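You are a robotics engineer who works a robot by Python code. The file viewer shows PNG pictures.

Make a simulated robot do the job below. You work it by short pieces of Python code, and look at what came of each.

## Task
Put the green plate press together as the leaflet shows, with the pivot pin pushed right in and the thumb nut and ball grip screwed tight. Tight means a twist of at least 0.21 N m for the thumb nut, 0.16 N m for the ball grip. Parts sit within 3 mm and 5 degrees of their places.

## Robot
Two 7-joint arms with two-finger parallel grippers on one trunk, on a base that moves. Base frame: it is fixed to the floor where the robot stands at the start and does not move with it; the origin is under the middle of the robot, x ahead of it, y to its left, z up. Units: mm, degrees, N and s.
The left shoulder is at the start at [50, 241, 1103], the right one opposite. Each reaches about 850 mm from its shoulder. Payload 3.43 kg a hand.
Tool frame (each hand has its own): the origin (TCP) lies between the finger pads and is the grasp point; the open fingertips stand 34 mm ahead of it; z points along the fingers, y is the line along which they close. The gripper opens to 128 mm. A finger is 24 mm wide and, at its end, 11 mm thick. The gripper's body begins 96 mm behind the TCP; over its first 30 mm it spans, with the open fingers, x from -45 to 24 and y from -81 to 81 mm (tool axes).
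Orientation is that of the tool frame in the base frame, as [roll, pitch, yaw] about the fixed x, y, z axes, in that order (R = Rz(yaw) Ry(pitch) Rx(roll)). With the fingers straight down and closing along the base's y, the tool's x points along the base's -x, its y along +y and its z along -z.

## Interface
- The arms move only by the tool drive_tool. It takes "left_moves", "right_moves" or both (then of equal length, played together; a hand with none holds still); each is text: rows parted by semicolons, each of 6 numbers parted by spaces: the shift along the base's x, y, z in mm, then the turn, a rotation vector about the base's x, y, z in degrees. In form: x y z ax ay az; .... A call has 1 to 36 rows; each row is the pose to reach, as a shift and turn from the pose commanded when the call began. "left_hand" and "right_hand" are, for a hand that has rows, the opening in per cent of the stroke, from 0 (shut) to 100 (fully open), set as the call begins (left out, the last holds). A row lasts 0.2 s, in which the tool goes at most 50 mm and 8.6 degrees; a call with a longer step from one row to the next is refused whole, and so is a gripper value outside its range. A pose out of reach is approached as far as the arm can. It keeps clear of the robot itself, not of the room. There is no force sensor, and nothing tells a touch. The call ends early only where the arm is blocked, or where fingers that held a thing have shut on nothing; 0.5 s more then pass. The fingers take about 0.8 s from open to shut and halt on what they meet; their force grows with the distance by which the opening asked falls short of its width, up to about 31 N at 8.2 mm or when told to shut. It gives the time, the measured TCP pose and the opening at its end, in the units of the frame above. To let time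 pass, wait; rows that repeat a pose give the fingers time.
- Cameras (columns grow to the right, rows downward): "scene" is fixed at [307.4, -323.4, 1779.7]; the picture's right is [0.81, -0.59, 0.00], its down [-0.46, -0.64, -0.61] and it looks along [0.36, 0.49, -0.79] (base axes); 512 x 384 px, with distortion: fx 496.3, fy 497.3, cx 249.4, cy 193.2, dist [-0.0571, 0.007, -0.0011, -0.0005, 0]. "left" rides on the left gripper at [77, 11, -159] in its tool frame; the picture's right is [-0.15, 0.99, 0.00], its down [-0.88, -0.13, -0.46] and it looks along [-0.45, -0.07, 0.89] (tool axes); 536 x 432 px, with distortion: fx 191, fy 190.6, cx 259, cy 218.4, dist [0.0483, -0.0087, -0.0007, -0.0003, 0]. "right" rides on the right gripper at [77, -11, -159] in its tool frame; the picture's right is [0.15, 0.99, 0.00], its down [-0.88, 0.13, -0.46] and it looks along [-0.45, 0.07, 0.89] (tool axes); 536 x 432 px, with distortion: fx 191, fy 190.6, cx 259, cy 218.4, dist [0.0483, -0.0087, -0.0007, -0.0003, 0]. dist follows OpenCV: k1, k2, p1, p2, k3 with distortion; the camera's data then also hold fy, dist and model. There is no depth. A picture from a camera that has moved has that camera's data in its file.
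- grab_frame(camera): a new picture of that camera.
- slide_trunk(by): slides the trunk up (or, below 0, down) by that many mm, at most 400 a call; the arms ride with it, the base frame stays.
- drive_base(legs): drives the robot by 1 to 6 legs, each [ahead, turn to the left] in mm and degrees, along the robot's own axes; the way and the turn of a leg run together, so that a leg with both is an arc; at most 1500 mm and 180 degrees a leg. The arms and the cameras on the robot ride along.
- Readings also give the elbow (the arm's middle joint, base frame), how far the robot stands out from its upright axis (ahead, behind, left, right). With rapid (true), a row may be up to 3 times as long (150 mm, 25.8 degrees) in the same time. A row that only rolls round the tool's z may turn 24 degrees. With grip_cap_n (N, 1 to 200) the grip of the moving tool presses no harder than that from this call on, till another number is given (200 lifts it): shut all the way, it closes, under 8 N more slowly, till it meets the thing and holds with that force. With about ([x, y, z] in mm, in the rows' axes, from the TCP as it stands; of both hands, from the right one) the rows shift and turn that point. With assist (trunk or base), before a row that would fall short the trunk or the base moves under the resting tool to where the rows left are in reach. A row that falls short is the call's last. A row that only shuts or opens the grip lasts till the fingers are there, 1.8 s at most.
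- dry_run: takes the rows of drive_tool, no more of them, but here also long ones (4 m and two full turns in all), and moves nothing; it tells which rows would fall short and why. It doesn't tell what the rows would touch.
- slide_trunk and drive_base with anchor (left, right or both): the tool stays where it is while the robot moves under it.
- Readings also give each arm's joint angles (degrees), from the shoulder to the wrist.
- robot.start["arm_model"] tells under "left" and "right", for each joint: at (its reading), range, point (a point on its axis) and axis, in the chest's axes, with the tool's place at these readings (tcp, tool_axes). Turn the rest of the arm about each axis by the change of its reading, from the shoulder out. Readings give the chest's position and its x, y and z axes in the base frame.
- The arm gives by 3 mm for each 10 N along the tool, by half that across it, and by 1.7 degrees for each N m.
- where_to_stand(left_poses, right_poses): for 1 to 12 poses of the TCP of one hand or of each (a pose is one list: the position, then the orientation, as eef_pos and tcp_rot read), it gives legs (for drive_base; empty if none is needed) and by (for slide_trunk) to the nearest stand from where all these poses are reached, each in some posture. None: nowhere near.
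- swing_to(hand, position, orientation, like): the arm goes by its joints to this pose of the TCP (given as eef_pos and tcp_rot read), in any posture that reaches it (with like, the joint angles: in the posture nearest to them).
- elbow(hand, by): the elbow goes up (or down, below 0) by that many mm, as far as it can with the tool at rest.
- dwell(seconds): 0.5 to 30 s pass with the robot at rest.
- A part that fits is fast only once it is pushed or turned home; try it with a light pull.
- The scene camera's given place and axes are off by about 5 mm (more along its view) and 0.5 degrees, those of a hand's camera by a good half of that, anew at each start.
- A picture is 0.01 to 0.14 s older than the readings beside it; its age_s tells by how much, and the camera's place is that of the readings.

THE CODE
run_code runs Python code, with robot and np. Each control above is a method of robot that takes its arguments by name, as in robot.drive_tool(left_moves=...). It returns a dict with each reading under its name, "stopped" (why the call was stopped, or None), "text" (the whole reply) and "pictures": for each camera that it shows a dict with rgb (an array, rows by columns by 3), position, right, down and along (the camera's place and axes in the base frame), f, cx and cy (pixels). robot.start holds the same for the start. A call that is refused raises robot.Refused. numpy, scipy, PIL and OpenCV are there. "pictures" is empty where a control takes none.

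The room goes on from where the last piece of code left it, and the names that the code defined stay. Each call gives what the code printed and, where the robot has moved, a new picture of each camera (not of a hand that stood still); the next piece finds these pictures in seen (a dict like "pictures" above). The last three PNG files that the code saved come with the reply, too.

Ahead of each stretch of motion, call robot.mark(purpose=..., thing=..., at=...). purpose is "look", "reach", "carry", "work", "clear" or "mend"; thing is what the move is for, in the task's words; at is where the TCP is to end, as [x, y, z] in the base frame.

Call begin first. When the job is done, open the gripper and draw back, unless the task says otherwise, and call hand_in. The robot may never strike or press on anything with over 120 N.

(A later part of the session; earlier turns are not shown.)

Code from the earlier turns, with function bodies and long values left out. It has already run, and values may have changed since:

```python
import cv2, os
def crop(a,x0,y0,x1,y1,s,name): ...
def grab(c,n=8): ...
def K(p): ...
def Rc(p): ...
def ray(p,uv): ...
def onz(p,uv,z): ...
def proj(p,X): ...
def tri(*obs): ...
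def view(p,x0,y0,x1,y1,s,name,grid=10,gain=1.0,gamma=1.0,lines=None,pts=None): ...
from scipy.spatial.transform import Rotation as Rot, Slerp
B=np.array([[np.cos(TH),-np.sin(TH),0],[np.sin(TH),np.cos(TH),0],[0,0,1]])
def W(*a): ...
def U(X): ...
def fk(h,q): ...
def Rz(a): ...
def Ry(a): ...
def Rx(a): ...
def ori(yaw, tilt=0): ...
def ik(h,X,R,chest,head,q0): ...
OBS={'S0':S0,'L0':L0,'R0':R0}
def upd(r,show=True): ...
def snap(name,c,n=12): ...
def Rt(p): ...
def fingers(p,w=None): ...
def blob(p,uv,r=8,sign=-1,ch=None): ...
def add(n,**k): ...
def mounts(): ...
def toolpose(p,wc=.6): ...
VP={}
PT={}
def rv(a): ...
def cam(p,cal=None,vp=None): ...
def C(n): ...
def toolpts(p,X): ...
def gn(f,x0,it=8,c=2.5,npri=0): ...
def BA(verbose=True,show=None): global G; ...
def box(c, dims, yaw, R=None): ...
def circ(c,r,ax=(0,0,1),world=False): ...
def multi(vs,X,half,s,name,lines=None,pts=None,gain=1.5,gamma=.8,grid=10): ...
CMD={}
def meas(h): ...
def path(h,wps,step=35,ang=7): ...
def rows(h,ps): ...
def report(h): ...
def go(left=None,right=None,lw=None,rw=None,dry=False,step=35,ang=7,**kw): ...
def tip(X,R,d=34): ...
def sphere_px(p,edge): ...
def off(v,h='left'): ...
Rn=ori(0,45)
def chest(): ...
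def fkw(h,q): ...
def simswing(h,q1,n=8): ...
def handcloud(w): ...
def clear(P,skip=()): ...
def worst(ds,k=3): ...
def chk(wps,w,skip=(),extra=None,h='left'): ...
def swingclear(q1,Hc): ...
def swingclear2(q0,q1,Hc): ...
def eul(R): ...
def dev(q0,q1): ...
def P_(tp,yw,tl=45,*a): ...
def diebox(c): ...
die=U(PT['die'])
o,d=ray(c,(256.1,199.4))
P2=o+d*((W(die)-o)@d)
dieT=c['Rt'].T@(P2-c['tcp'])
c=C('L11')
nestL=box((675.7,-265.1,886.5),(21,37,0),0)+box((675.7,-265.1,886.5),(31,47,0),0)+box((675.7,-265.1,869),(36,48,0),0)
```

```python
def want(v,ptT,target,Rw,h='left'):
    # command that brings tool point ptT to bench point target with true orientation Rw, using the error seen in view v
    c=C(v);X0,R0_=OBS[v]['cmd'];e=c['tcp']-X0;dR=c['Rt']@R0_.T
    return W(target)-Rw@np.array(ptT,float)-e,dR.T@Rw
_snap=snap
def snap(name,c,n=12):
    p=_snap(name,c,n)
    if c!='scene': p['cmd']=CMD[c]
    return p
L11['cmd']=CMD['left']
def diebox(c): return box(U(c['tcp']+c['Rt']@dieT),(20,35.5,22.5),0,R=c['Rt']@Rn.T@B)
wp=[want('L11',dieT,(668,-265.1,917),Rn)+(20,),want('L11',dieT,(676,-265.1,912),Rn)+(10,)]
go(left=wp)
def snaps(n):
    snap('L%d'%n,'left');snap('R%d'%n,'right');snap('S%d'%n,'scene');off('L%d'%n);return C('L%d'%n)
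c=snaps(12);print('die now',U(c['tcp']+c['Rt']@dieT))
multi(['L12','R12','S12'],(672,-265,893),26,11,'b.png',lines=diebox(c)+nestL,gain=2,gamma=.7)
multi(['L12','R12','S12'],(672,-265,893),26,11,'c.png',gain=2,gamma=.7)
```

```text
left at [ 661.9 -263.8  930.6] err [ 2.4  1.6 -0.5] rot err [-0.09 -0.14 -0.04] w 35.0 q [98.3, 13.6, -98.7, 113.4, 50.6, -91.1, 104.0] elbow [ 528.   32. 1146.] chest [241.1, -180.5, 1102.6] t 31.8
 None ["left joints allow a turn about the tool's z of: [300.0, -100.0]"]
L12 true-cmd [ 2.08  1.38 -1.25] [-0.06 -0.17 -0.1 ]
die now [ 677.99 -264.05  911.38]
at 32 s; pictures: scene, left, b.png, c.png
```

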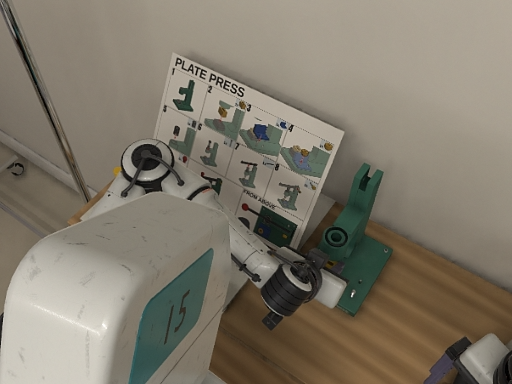

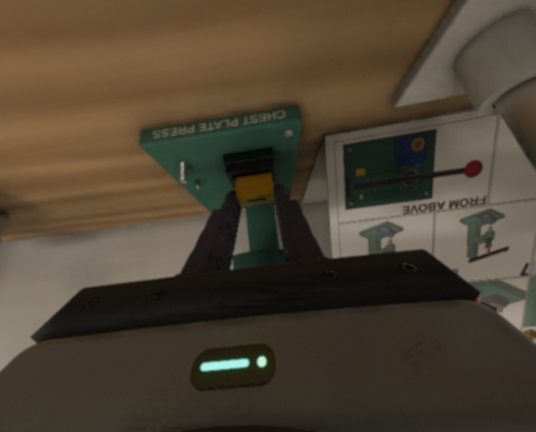

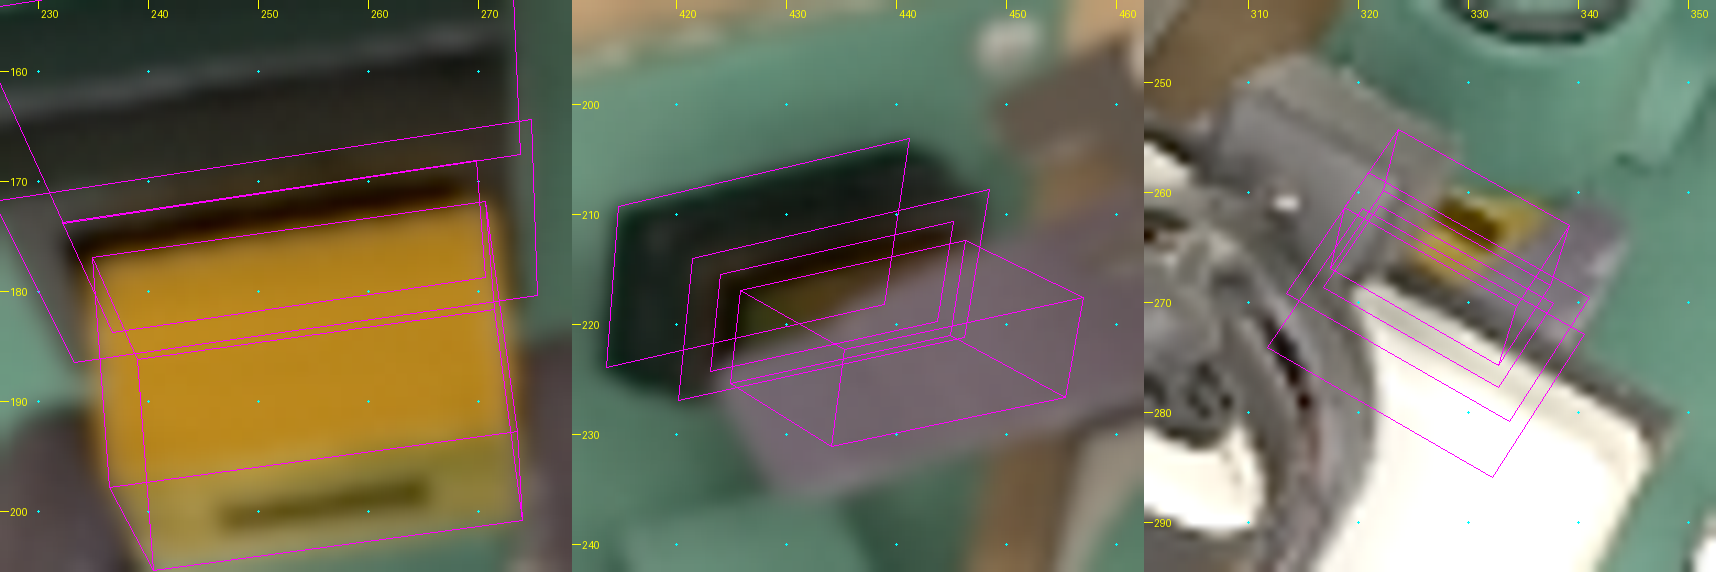

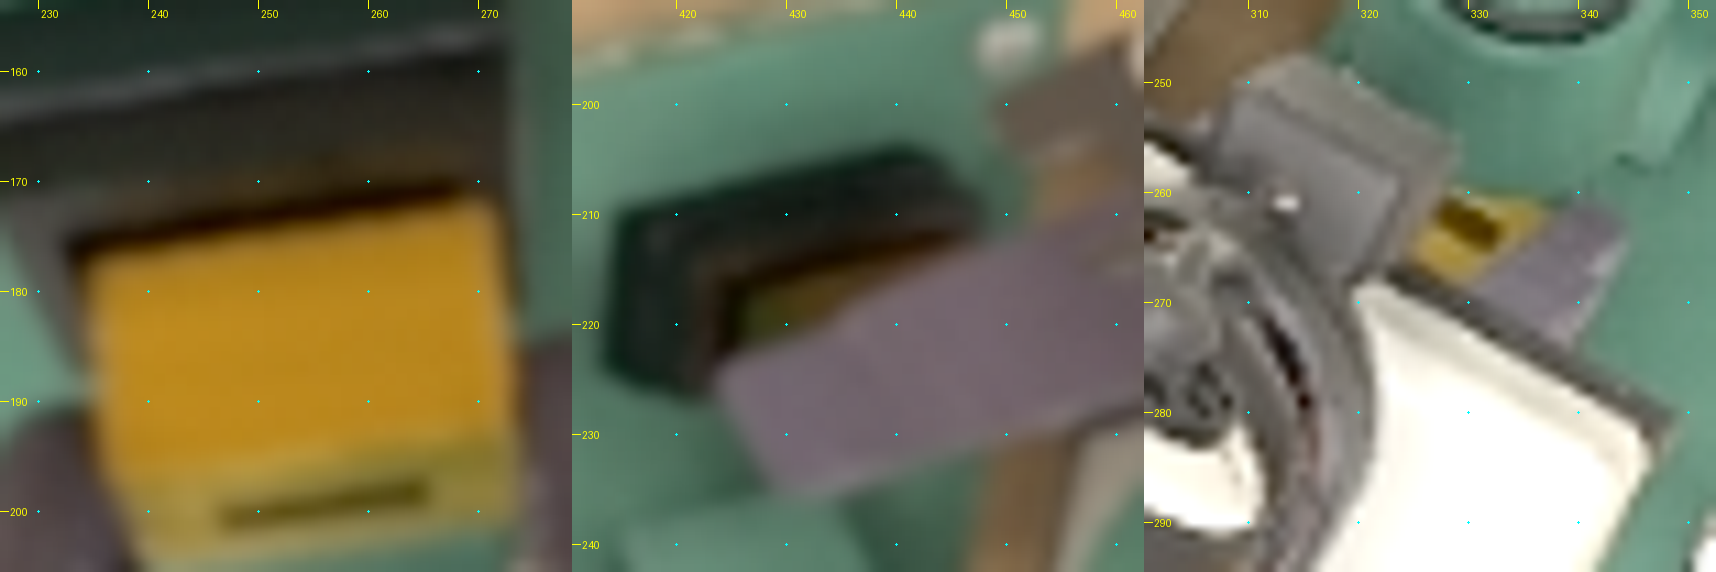

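```python
go(left=[want('L12',dieT,(676.3,-265.1,910.3),Rn)])
c=snaps(13);print('die now',U(c['tcp']+c['Rt']@dieT))
multi(['L13','R13'],(672,-265,893),28,11,'c.png',gain=2,gamma=.7)
```

```text
left at [ 659.6 -264.6  931.1] err [1.7 1.7 1. ] rot err [ 0.01  0.13 -0.23] w 35.0 q [98.2, 13.6, -98.5, 113.5, 51.0, -91.1, 104.0] elbow [ 528.   32. 1146.] chest [241.0, -180.7, 1102.6] t 32.2
 None ["left joints allow a turn about the tool's z of: [300.0, -100.0]"]
L13 true-cmd [1.63 1.   0.99] [ 0.01  0.14 -0.22]
die now [ 675.75 -265.49  912.45]
at 32 s; pictures: scene, c.png
```

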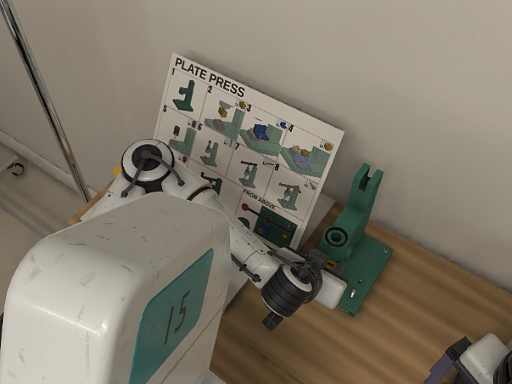

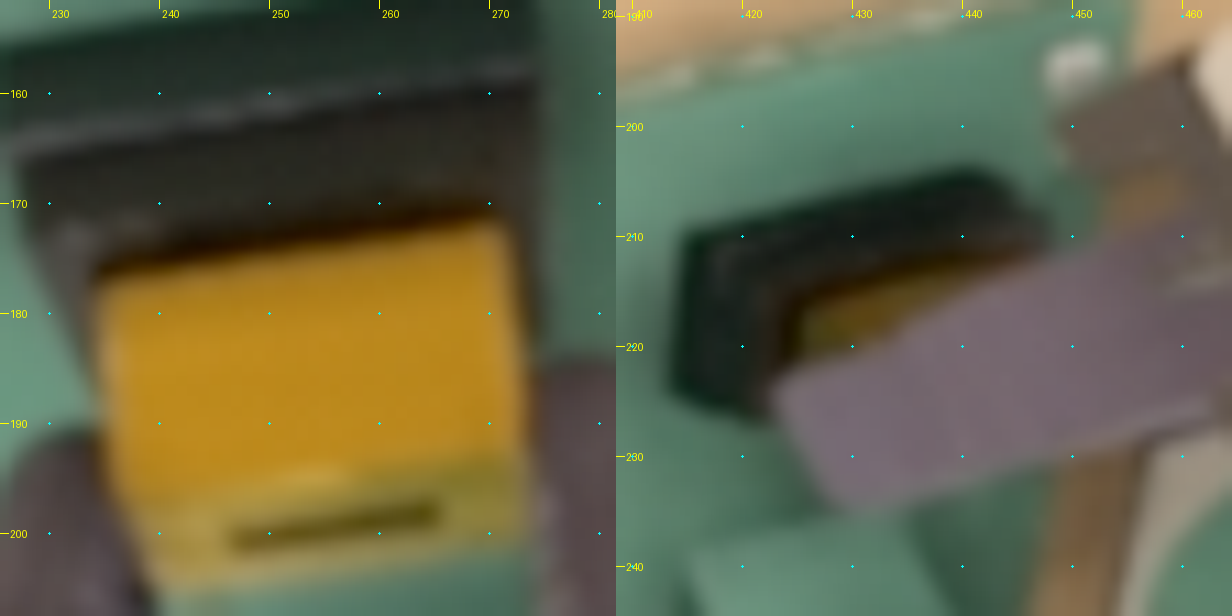

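```python
def rel(du=0,dv=0,dz=0,step=35,h='left'): return (CMD[h][0]+W(du,dv,dz),CMD[h][1],step)
go(left=[rel(0.2,0,-8.5,2.5)])
c=snaps(14);print('die now',U(c['tcp']+c['Rt']@dieT))
multi(['L14','R14'],(672,-265,890),28,11,'c.png',gain=2,gamma=.7)
```

```text
left at [ 659.2 -265.7  922. ] err [1.1 0.7 0.4] rot err [ 0.01  0.13 -0.13] w 35.0 q [97.2, 13.3, -99.2, 113.4, 49.8, -90.8, 104.6] elbow [ 529.   28. 1136.] chest [241.0, -180.5, 1102.6] t 33.2
 None ["left joints allow a turn about the tool's z of: [300.0, -140.0]"]
L14 true-cmd [ 1.6   0.33 -0.96] [ 0.03  0.18 -0.1 ]
die now [ 675.9  -266.12  901.99]
at 33 s; pictures: scene, left, c.png
```

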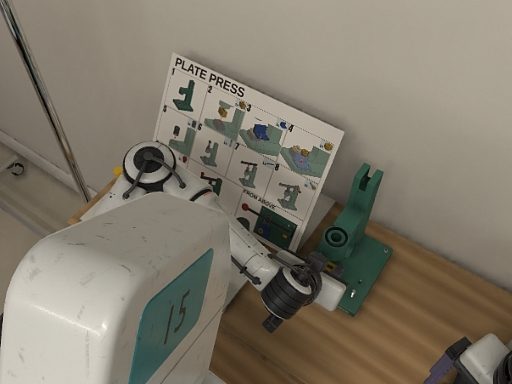

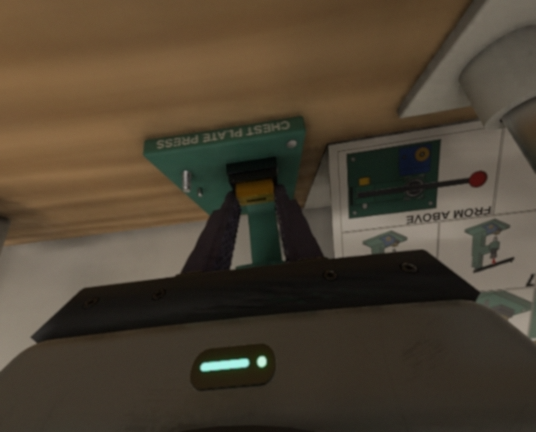

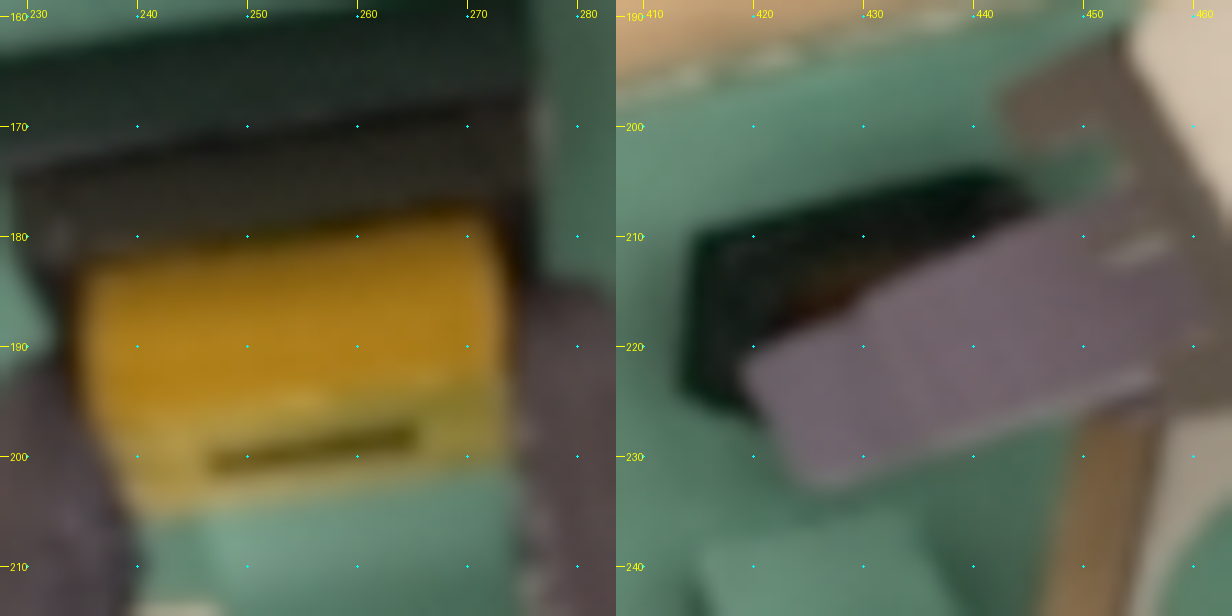

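```python
def track(a,b,pts,win=15):
    g=lambda p:np.clip(p['rgb'].mean(2)*110/np.median(p['rgb'][:250].mean(2)),0,255).astype(np.uint8)
    p0=np.float32(pts).reshape(-1,1,2);p1,st,er=cv2.calcOpticalFlowPyrLK(g(a),g(b),p0,None,winSize=(win,win),maxLevel=1,criteria=(3,50,.001))
    return (p1-p0)[:,0]
go(left=[rel(0,0,-4,2)])
c=snaps(15);print('die now',U(c['tcp']+c['Rt']@dieT))
print(track(L14,L15,[(292,144),(187,181),(228,165),(275,158),(256,199)]))
multi(['L14','L15'],(672,-265,890),32,11,'c.png',gain=2,gamma=.7)
```

```text
left at [ 659.  -265.8  921.7] err [0.9 0.6 4.1] rot err [ 0.01 -0.27 -0.03] w 35.0 q [97.0, 13.2, -99.4, 113.4, 49.3, -91.0, 104.9] elbow [ 531.   29. 1138.] chest [240.4, -180.7, 1102.7] t 33.8
 None ["left joints allow a turn about the tool's z of: [300.0, -140.0]"]
L15 true-cmd [0.31 0.44 3.66] [ 0.01 -0.3  -0.08]
die now [ 674.77 -266.01  902.75]
[[ 0.24  0.21]
 [ 0.08  0.09]
 [ 0.04 -0.11]
 [ 0.05  0.06]
 [ 0.08 -0.  ]]
at 34 s; pictures: scene, c.png
```

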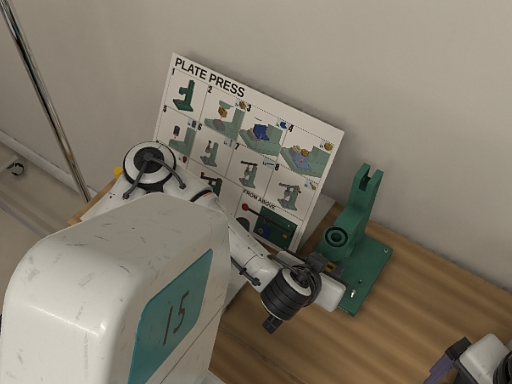

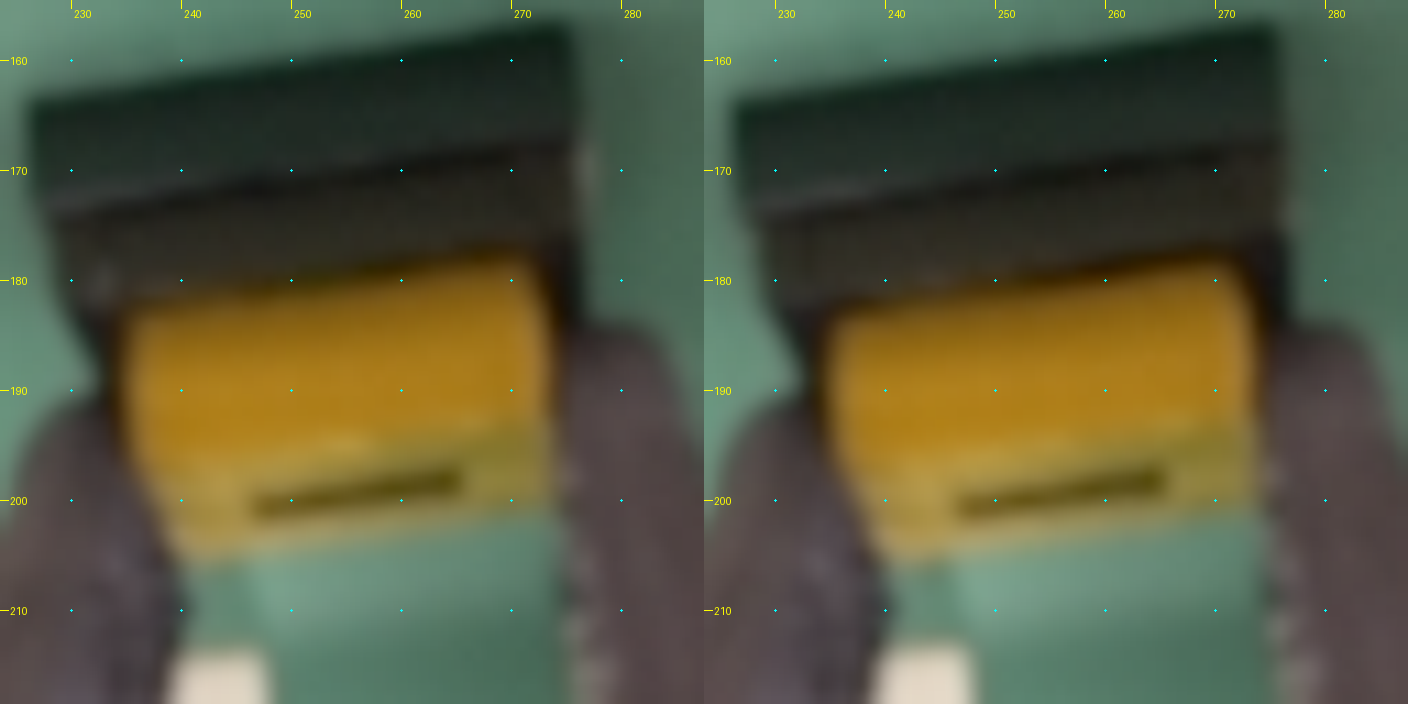

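```python
for n in('fbig','fsmall','fc1','fc2'):print(n,U(PT[n]))
def fenceL(): return box((523.2,-11,866),(59,50,6),0)+box((523.2,-32,899),(54,8,33),0)+circ((536.8,-4,866),4)+circ((503,-4,866),3)
multi(['L10','L6','S0','L2'],(523,-15,880),46,6.5,'a.png',lines=fenceL(),gain=2,gamma=.7)
multi(['L10','L6'],(523,-15,880),46,8,'b.png',gain=2,gamma=.7)
```

```text
fbig [536.81  -3.98 866.82]
fsmall [502.97  -3.77 866.46]
fc1 [493.66  13.72 865.42]
fc2 [552.54  14.01 866.18]
at 34 s; pictures: a.png, b.png
```

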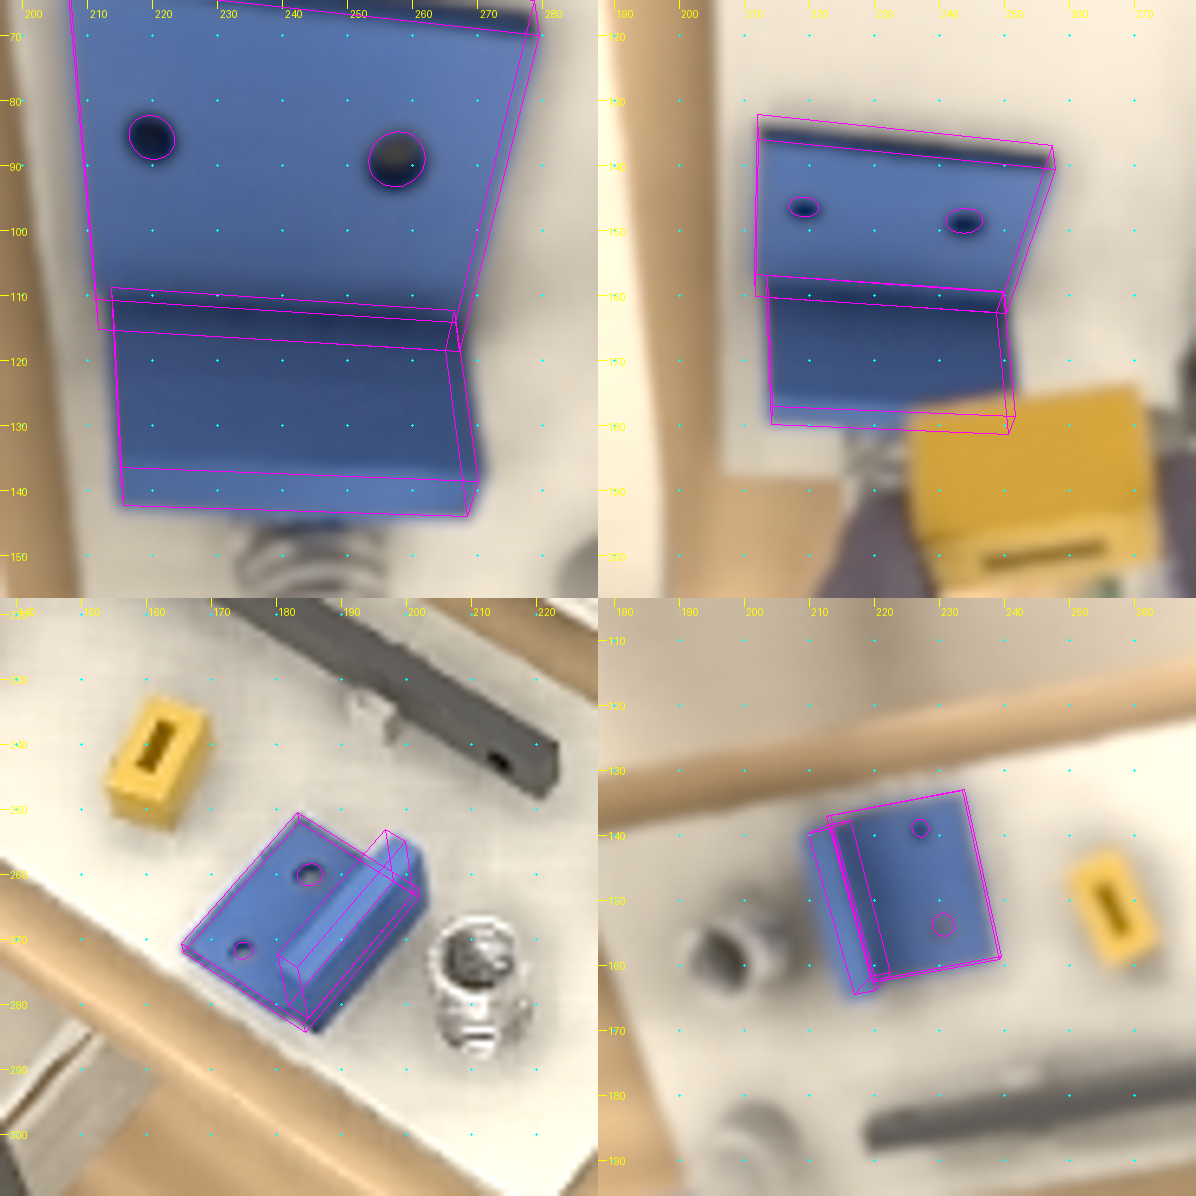

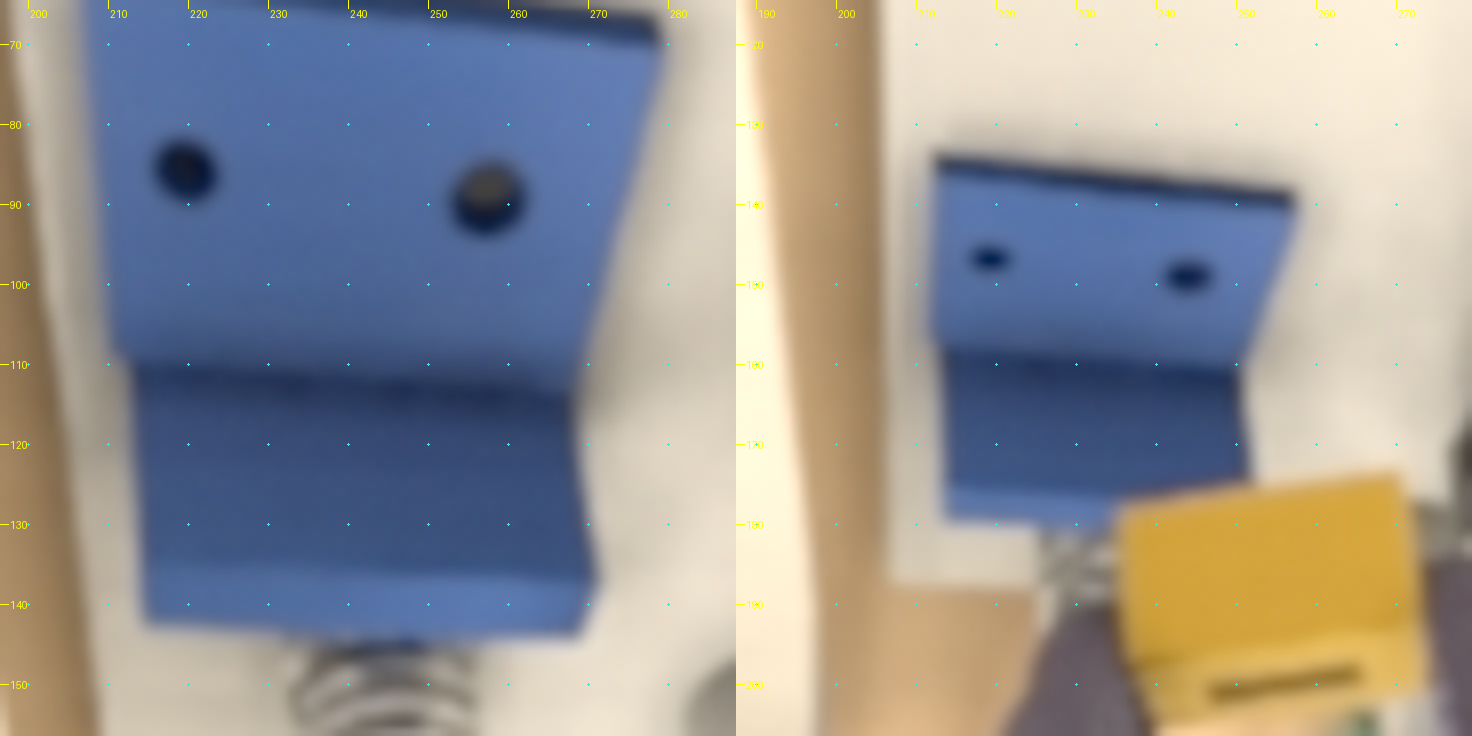

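```python
add('fbig',L10=(257.5,89.2),L6=(243.9,149));add('fsmall',L10=(219.6,85.8),L6=(219.2,146.7));add('fc2',L10=(279.7,70.2),L6=(258,140.6));add('fc1',L6=(212,135.9))
robot.mark(purpose='clear',thing='yellow die',at=P_((620,-265,935),0)[0].round(1).tolist())
go(left=[rel(0,0,4),rel(0,0,4)],lw=48)
go(left=[P_((620,-265,935),0,45,25)])
c=snaps(16)
multi(['L16','R16','S16'],(675,-265,890),26,10,'c.png',gain=2,gamma=.7,lines=box((675.7,-265.1,903),(20,35.5,0),0))
Rf=ori(-90,15);ftip=np.array([523.1,-37,881])
wp=[P_((530,-215,965),-35,25),P_((510,-90,955),-85,15),P_((523.1,-36,925),-90,15,20)];chk(wp,74);go(left=wp,dry=True);
```

```text
left at [ 659.  -266.   921.7] err [0.9 0.4 0.1] rot err [ 0.01 -0.27  0.07] w 48.3 q [97.1, 13.2, -99.4, 113.5, 49.2, -91.1, 105.0] elbow [ 531.   29. 1138.] chest [240.9, -180.6, 1102.6] t 34.6
 None ["left joints allow a turn about the tool's z of: [300.0, -140.0]"]
left at [ 596.7 -264.1  961.4] err [0.7 0.9 2.4] rot err [ 0.  -0.1  0.1] w 48.3 q [101.6, 11.4, -94.0, 123.4, 57.0, -100.4, 111.9] elbow [ 527.   21. 1163.] chest [240.9, -180.5, 1102.6] t 35.7
 None ["left joints allow a turn about the tool's z of: [300.0, -70.0]"]
L16 true-cmd [1.18 0.82 2.17] [-0.01 -0.14  0.04]
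clearance [('fence', 25.3), ('ram', 27.1), ('lever', 28.5), ('spring', 37.2)]
18 rows: every row is in reach
at 36 s; pictures: scene, left, c.png
```

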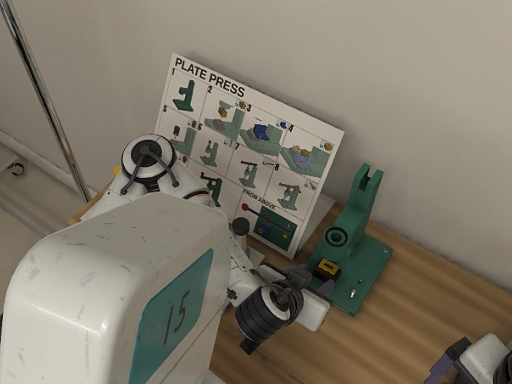

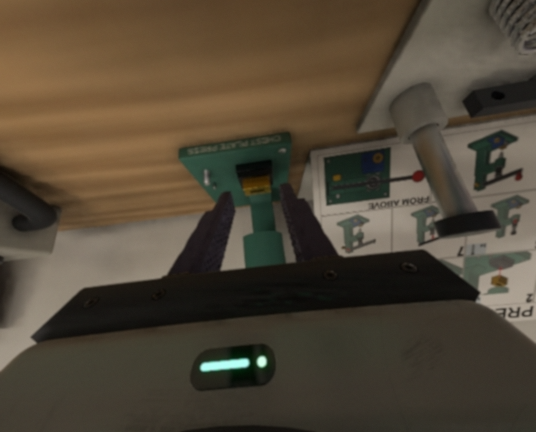

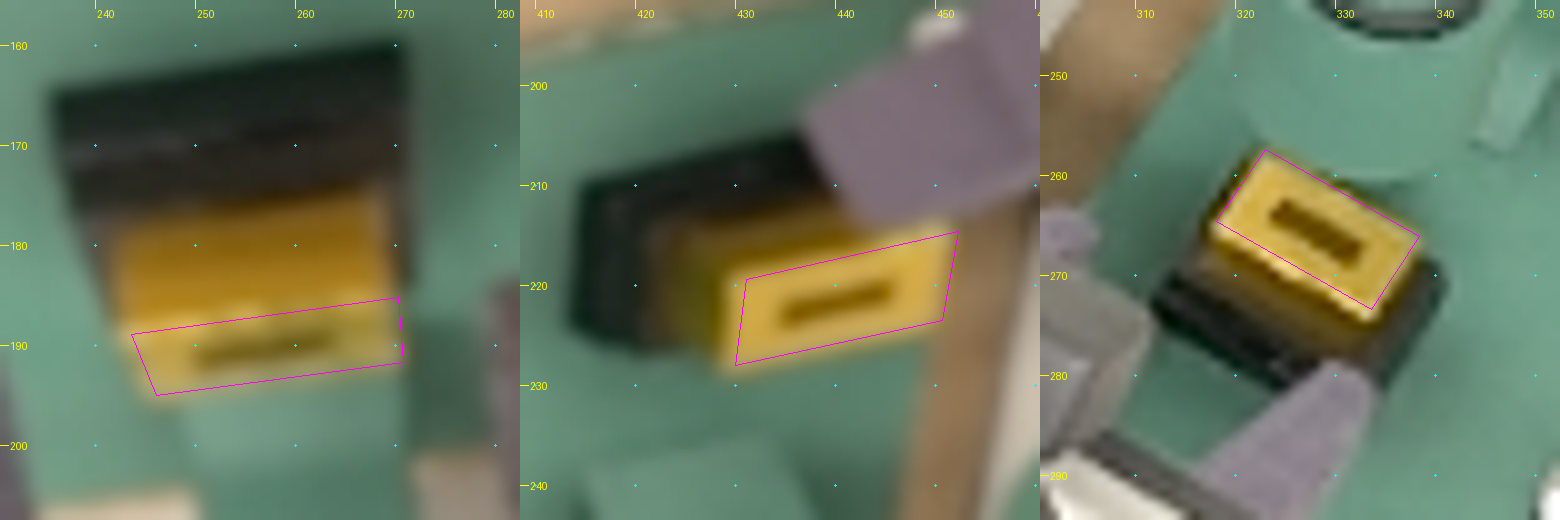

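```python
def chkpose(tp,R,w,skip=()): print(tp,worst([clear(tip(tp,R)+handcloud(w)@R.T,skip)],4))
for tl in (15,20):
    for z in (888,912): chkpose((676.5,-299,z),ori(90,tl),66)
robot.mark(purpose='reach',thing='blue fence',at=tip(ftip,Rf).round(1).tolist())
go(left=wp,lw=74)
c=snaps(17)
def fenceL(): return box((523.1,-13,866.5),(59,54,5),0)+box((523.1,-35,895.5),(56,10,29),0)+circ((536.8,-4,866.5),4)+circ((503,-4,866.5),3)
multi(['L17'],(523,-15,880),50,11,'a.png',lines=fenceL()+fingers(c),gain=1.5,gamma=.8)
```

```text
(676.5, -299, 888) [('neck', 19.3), ('base', 20.0), ('head', 22.3), ('col', 24.5)]
(676.5, -299, 912) [('neck', 14.0), ('head', 22.2), ('col', 24.5), ('base', 44.0)]
(676.5, -299, 888) [('base', 19.0), ('neck', 24.8), ('bench', 27.0), ('col', 27.6)]
(676.5, -299, 912) [('neck', 17.5), ('head', 24.8), ('col', 27.6), ('base', 43.0)]
left at [524.9 -25.6 957. ] err [ 1.8  1.6 -0.8] rot err [-0.    0.29  0.12] w 74.1 q [87.0, 70.6, -69.5, 125.4, 107.9, -92.3, -30.8] elbow [ 357.  267. 1104.] chest [240.9, -180.6, 1102.6] t 39.8
 None ["left joints allow a turn about the tool's z of: [140.0, -200.0]"]
L17 true-cmd [ 1.8   1.55 -0.78] [0.07 0.33 0.1 ]
at 40 s; pictures: scene, left, a.png
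```

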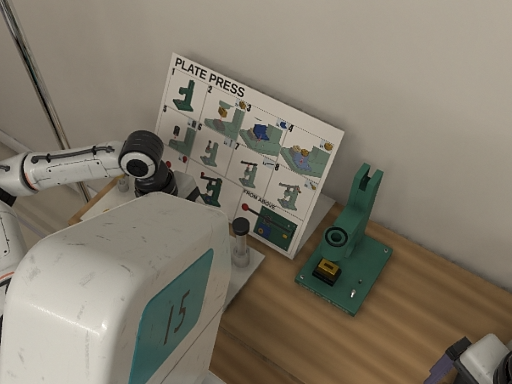

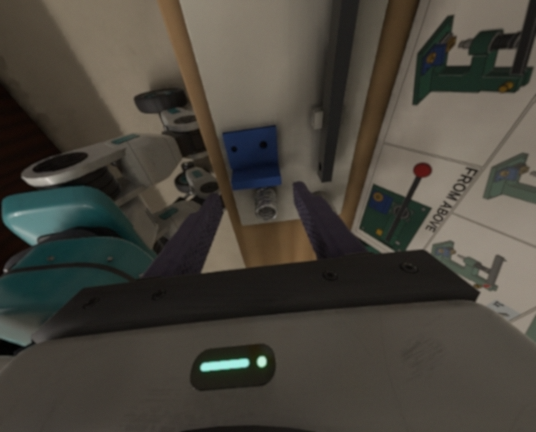

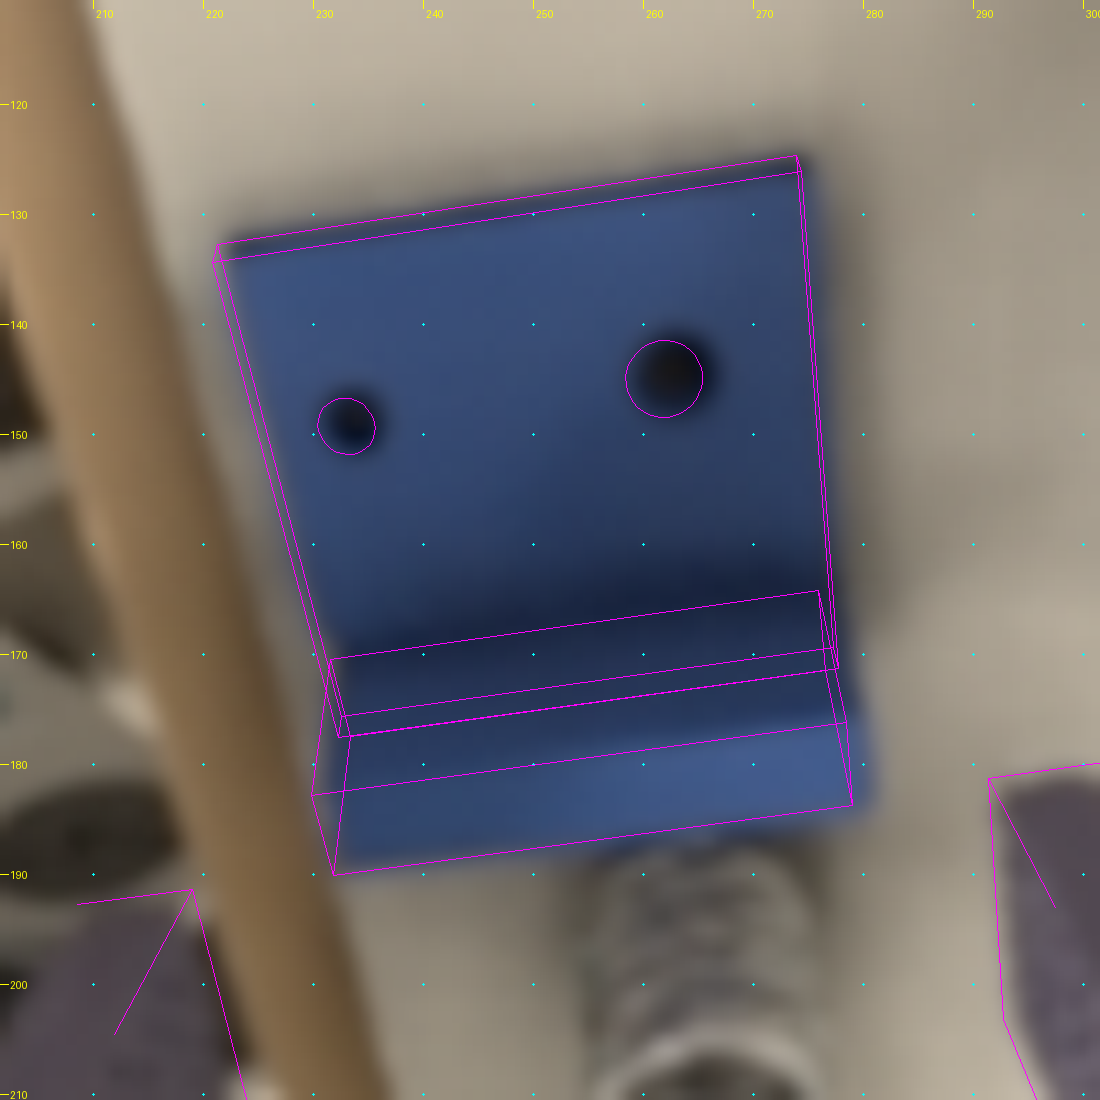

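```python
def fix(v,**obs):
    names=list(obs);X=np.array([PT[n] for n in names]);uv=np.array([obs[n] for n in names],float)
    f=lambda x:np.r_[(proj(cam(OBS[v],vp=x),X)-uv).ravel()/.35,x/[.7,.7,.7,.07,.07,.07]]
    s=gn(f,np.zeros(6));VP[v]=s.x;print(v,'fix',U(s.x[:3]),s.x[3:],'res',(s.fun[:-6]*.35).round(1))
    return C(v)
c=fix('L17',fbig=(263.1,144.6),fsmall=(233.9,148.8));off('L17')
add('fbig',L17=(263.1,144.6));add('fsmall',L17=(233.9,148.8))
X,R=want('L17',(0,0,33),(523.3,-36,880),Rf)
go(left=[(X+[0,0,8],R,20),(X,R,8)])
snap('L18','left')
go(left=[(X,R)],lw=0)
snap('L19','left');off('L19')
multi(['L18','L19'],(523,-15,880),46,8,'a.png',lines=fenceL(),gain=1.5,gamma=.8)
```

```text
L17 fix [-1.11 -0.19  0.1 ] [ 0.01 -0.   -0.01] res [-0.2  0.2 -0.  -0.1]
L17 true-cmd [ 0.69  1.36 -0.69] [0.07 0.35 0.1 ]
left at [522.7 -27.6 911.6] err [ 0.1  1.2 -1. ] rot err [ 0.07 -0.04  0.3 ] w 74.1 q [82.9, 72.5, -74.6, 128.2, 101.4, -85.1, -32.1] elbow [ 345.  272. 1093.] chest [241.8, -181.1, 1104.9] t 40.8
 None ["left joints allow a turn about the tool's z of: [140.0, -200.0]"]
left at [522.5 -27.5 911.9] err [-0.1  1.3 -0.7] rot err [-0.13 -0.04  0.  ] w 57.4 q [82.8, 72.6, -74.4, 128.2, 101.4, -85.1, -32.3] elbow [ 345.  272. 1093.] chest [241.8, -181.1, 1104.9] t 42.0
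 None ["left joints allow a turn about the tool's z of: [140.0, -200.0]"]
L19 true-cmd [-0.18  1.37 -0.65] [-0.15 -0.06  0.05]
at 42 s; pictures: scene, left, a.png
```

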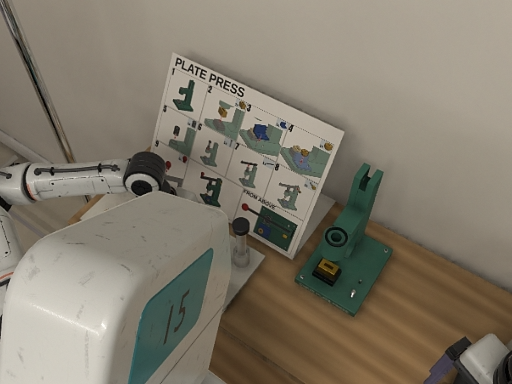

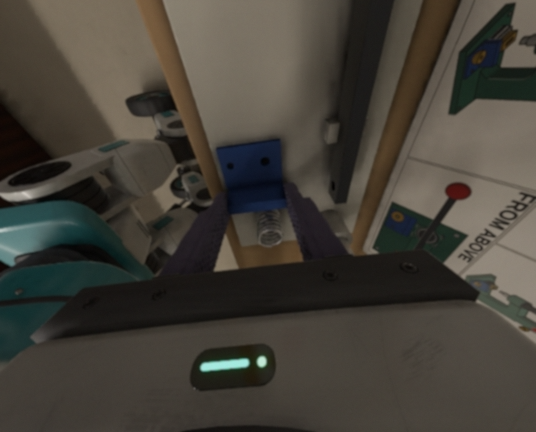

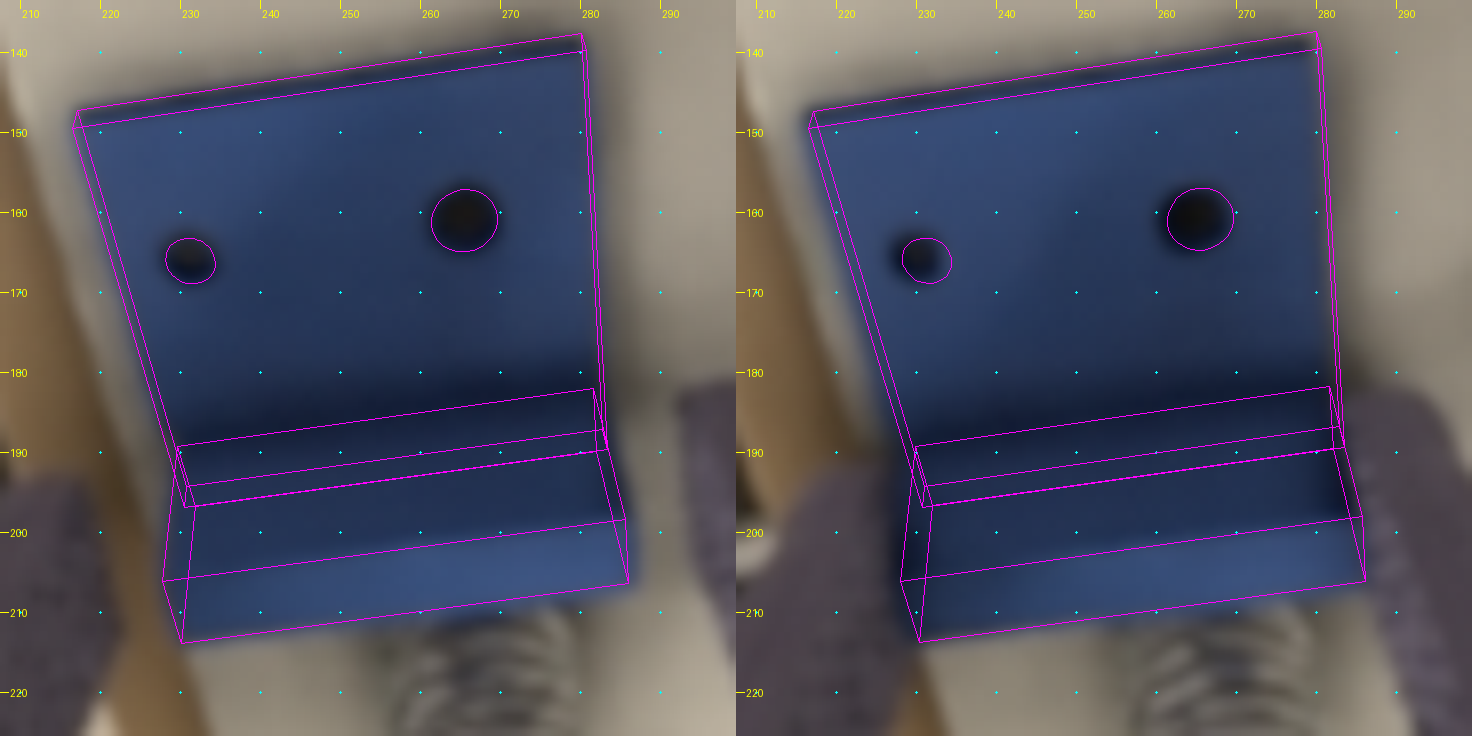

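```python
c=C('L19')
hb,hs=blob(L19,(264.8,161),8),blob(L19,(230.3,165.8),7);print(hb,hs)
def intool(c,X): return c['Rt'].T@(np.array(X)-c['tcp'])
hbT,hsT=intool(c,onz(c,hb,866.6)),intool(c,onz(c,hs,866.6));print(hbT,hsT,np.linalg.norm(hbT-hsT))
RfT=c['Rt'].T@B   # bench axes at pick, in the tool
Rfp=B@Rz(180)@RfT.T
fcloud=np.array([intool(c,W(u,v,861)) for u in(493,523,553) for v in(14,-13,-40)])
robot.mark(purpose='carry',thing='blue fence',at=tip((676.5,-299,888),Rfp).round(1).tolist())
wp=[rel(0,0,30,30),P_((520,-70,960),-75,12),P_((545,-250,965),5,0),P_((600,-335,950),60,12),P_((676.5,-312,925),90,15,25)]
chk(wp,57.4,skip=('fence',),extra=fcloud)
r=go(left=wp+[P_((676.5,-299,888),90,15)],dry=True,ang=8)
```

```text
(np.float64(264.5), np.float64(161.16)) (np.float64(229.88), np.float64(165.79))
[34.58 12.99 37.66] [ 35.07 -21.12  37.27] 34.114883773240585
clearance [('bench', 9.6), ('spring', 14.4), ('neck', 23.5), ('ram', 24.1)]
28 rows: left hand would fall short: row 26, 27, 28 (row 26: the arm would meet the robot's body; short by 5.0 mm and 83.0 degrees; another posture of the arm reaches the last pose; with assist the robot looks for a place from which the rows are in reach)
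at 42 s; pictures: scene
```

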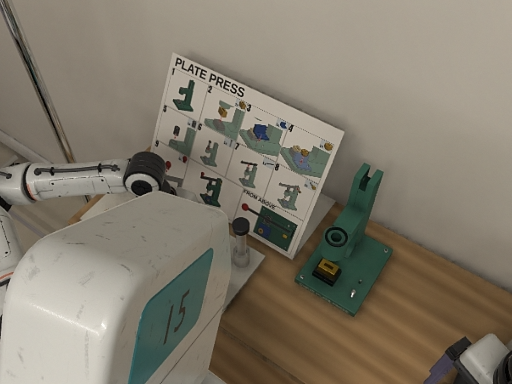

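```python
for j1 in (80,100,120):
    q,e,el=ik('left',*P_((676.5,-299,900),90,15),*chest(),np.array([j1,10,-90,70,100,-95,150.]));print(q.round(),e,U(el).round())
for w in ([rel(0,0,30,30),P_((520,-70,960),-75,12),P_((545,-220,965),5,0),P_((610,-310,950),50,10),P_((676.5,-308,925),90,15,25),P_((676.5,-299,888),90,15)],
          [rel(0,0,30,30),P_((520,-70,960),-75,12),P_((545,-220,965),5,0),P_((610,-310,950),50,10),P_((676.5,-308,925),90,15,25)],
          [rel(0,0,30,30),P_((520,-70,960),-75,12),P_((545,-220,965),5,0),P_((610,-310,950),50,5),P_((676.5,-308,925),90,7,25),P_((676.5,-299,888),90,7)]):
    go(left=w,dry=True,ang=8)
X,R=P_((676.5,-299,888),90,15);X2,R2_=P_((676.5,-312,925),90,15)
print(robot.where_to_stand(left_poses=[X.tolist()+eul(R),X2.tolist()+eul(R2_)])['text'])
```

```text
[ 100.  -14.  -96.   46.   95. -104.  150.] 0.00335838932250488 [ 514. -116. 1152.]
[ 101.  -14.  -99.   46.   98. -103.  150.] 0.0034374831063768334 [ 513. -117. 1158.]
[ 102.  -14. -101.   46.  101. -101.  150.] 0.0036031141109721604 [ 511. -118. 1163.]
28 rows: left hand would fall short: row 26, 27, 28 (row 26: the arm would meet the robot's body; short by 3.0 mm and 81.0 degrees; another posture of the arm reaches the last pose; with assist the robot looks for a place from which the rows are in reach)
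26 rows: left hand would fall short: row 26 (row 26: the arm would meet the robot's body; short by 3.0 mm and 81.0 degrees; another posture of the arm reaches the last pose; with assist the robot looks for a place from which the rows are in reach)
28 rows: left hand would fall short: row 26, 27, 28 (row 26: joint 7 at its end (1 is at the shoulder); short by 2.0 mm and 41.0 degrees; another posture of the arm reaches the last pose; with assist the robot looks for a place from which the rows are in reach)
legs: [[0.0, -90.0], [75.0, 0.0], [0.0, 75.0]]
by: 0.0
at 42 s; pictures: scene
```

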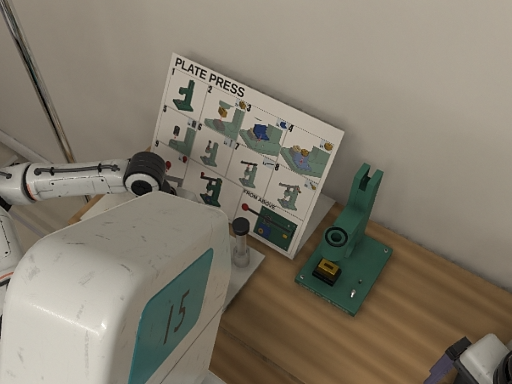

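```python
def rows(h,ps):
    X0,R0_=CMD[h];out=[];prev=np.zeros(3)
    for X,R in ps:
        r=Rot.from_matrix(R@R0_.T).as_rotvec(degrees=True);n=np.linalg.norm(r)
        if n>1e-6: r=min([r+k*360*r/n for k in(-1,0,1)],key=lambda a:np.linalg.norm(a-prev))
        prev=r;out.append(' '.join('%.2f'%a for a in np.r_[X-X0,r]))
    return '; '.join(out)
wp=[rel(0,0,30,30),P_((520,-70,960),-75,12),P_((545,-220,965),5,0),P_((610,-315,950),50,10),P_((676.5,-308,925),90,15,25)]
chk(wp,57.4,skip=('fence',),extra=fcloud)
go(left=wp+[P_((676.5,-299,888),90,15)],dry=True,ang=8);
```

```text
clearance [('bench', 9.6), ('spring', 14.4), ('neck', 19.5), ('head', 22.3)]
28 rows: every row is in reach
at 42 s; pictures: scene
```

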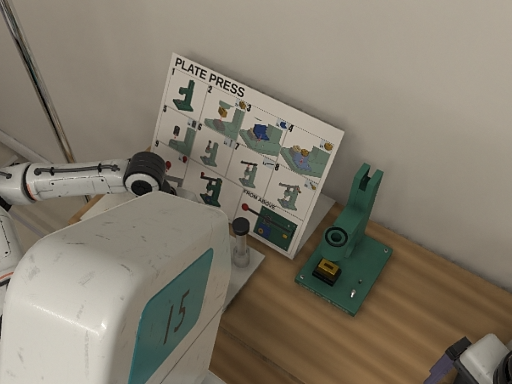

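```python
wp[-1]=P_((676.5,-302,928),90,15,25);chk(wp,57.4,skip=('fence',),extra=fcloud)
go(left=wp,ang=8)
c=snaps(20)
def wpt(c,T): return U(c['tcp']+c['Rt']@T)
print(wpt(c,hbT),wpt(c,hsT),blob(L20,hb,8),blob(L20,hs,7))
view(c,130,80,380,270,5.5,'a.png',gain=1.8,gamma=.8,pts=list(PT.values()))
multi(['R20','S20'],(676,-325,890),36,10,'b.png',gain=2,gamma=.7)
```

```text
clearance [('bench', 9.6), ('neck', 13.4), ('spring', 14.4), ('head', 17.7)]
left at [ 675.6 -311.5  960. ] err [-0.9 -0.7 -0.8] rot err [-0.1  0.  -0.2] w 57.4 q [105.8, -15.9, -102.2, 42.5, 104.3, -103.1, 147.6] elbow [ 505. -127. 1177.] chest [241.0, -181.7, 1102.8] t 47.7
 None ["left joints allow a turn about the tool's z of: [320.0, -20.0]"]
L20 true-cmd [ 0.42 -1.14 -0.19] [-0.07 -0.09 -0.19]
[ 663.93 -335.61  915.34] [ 698.04 -336.29  915.64] (np.float64(265.25), np.float64(161.57)) (np.float64(230.59), np.float64(165.56))
at 48 s; pictures: scene, left, a.png, b.png
```

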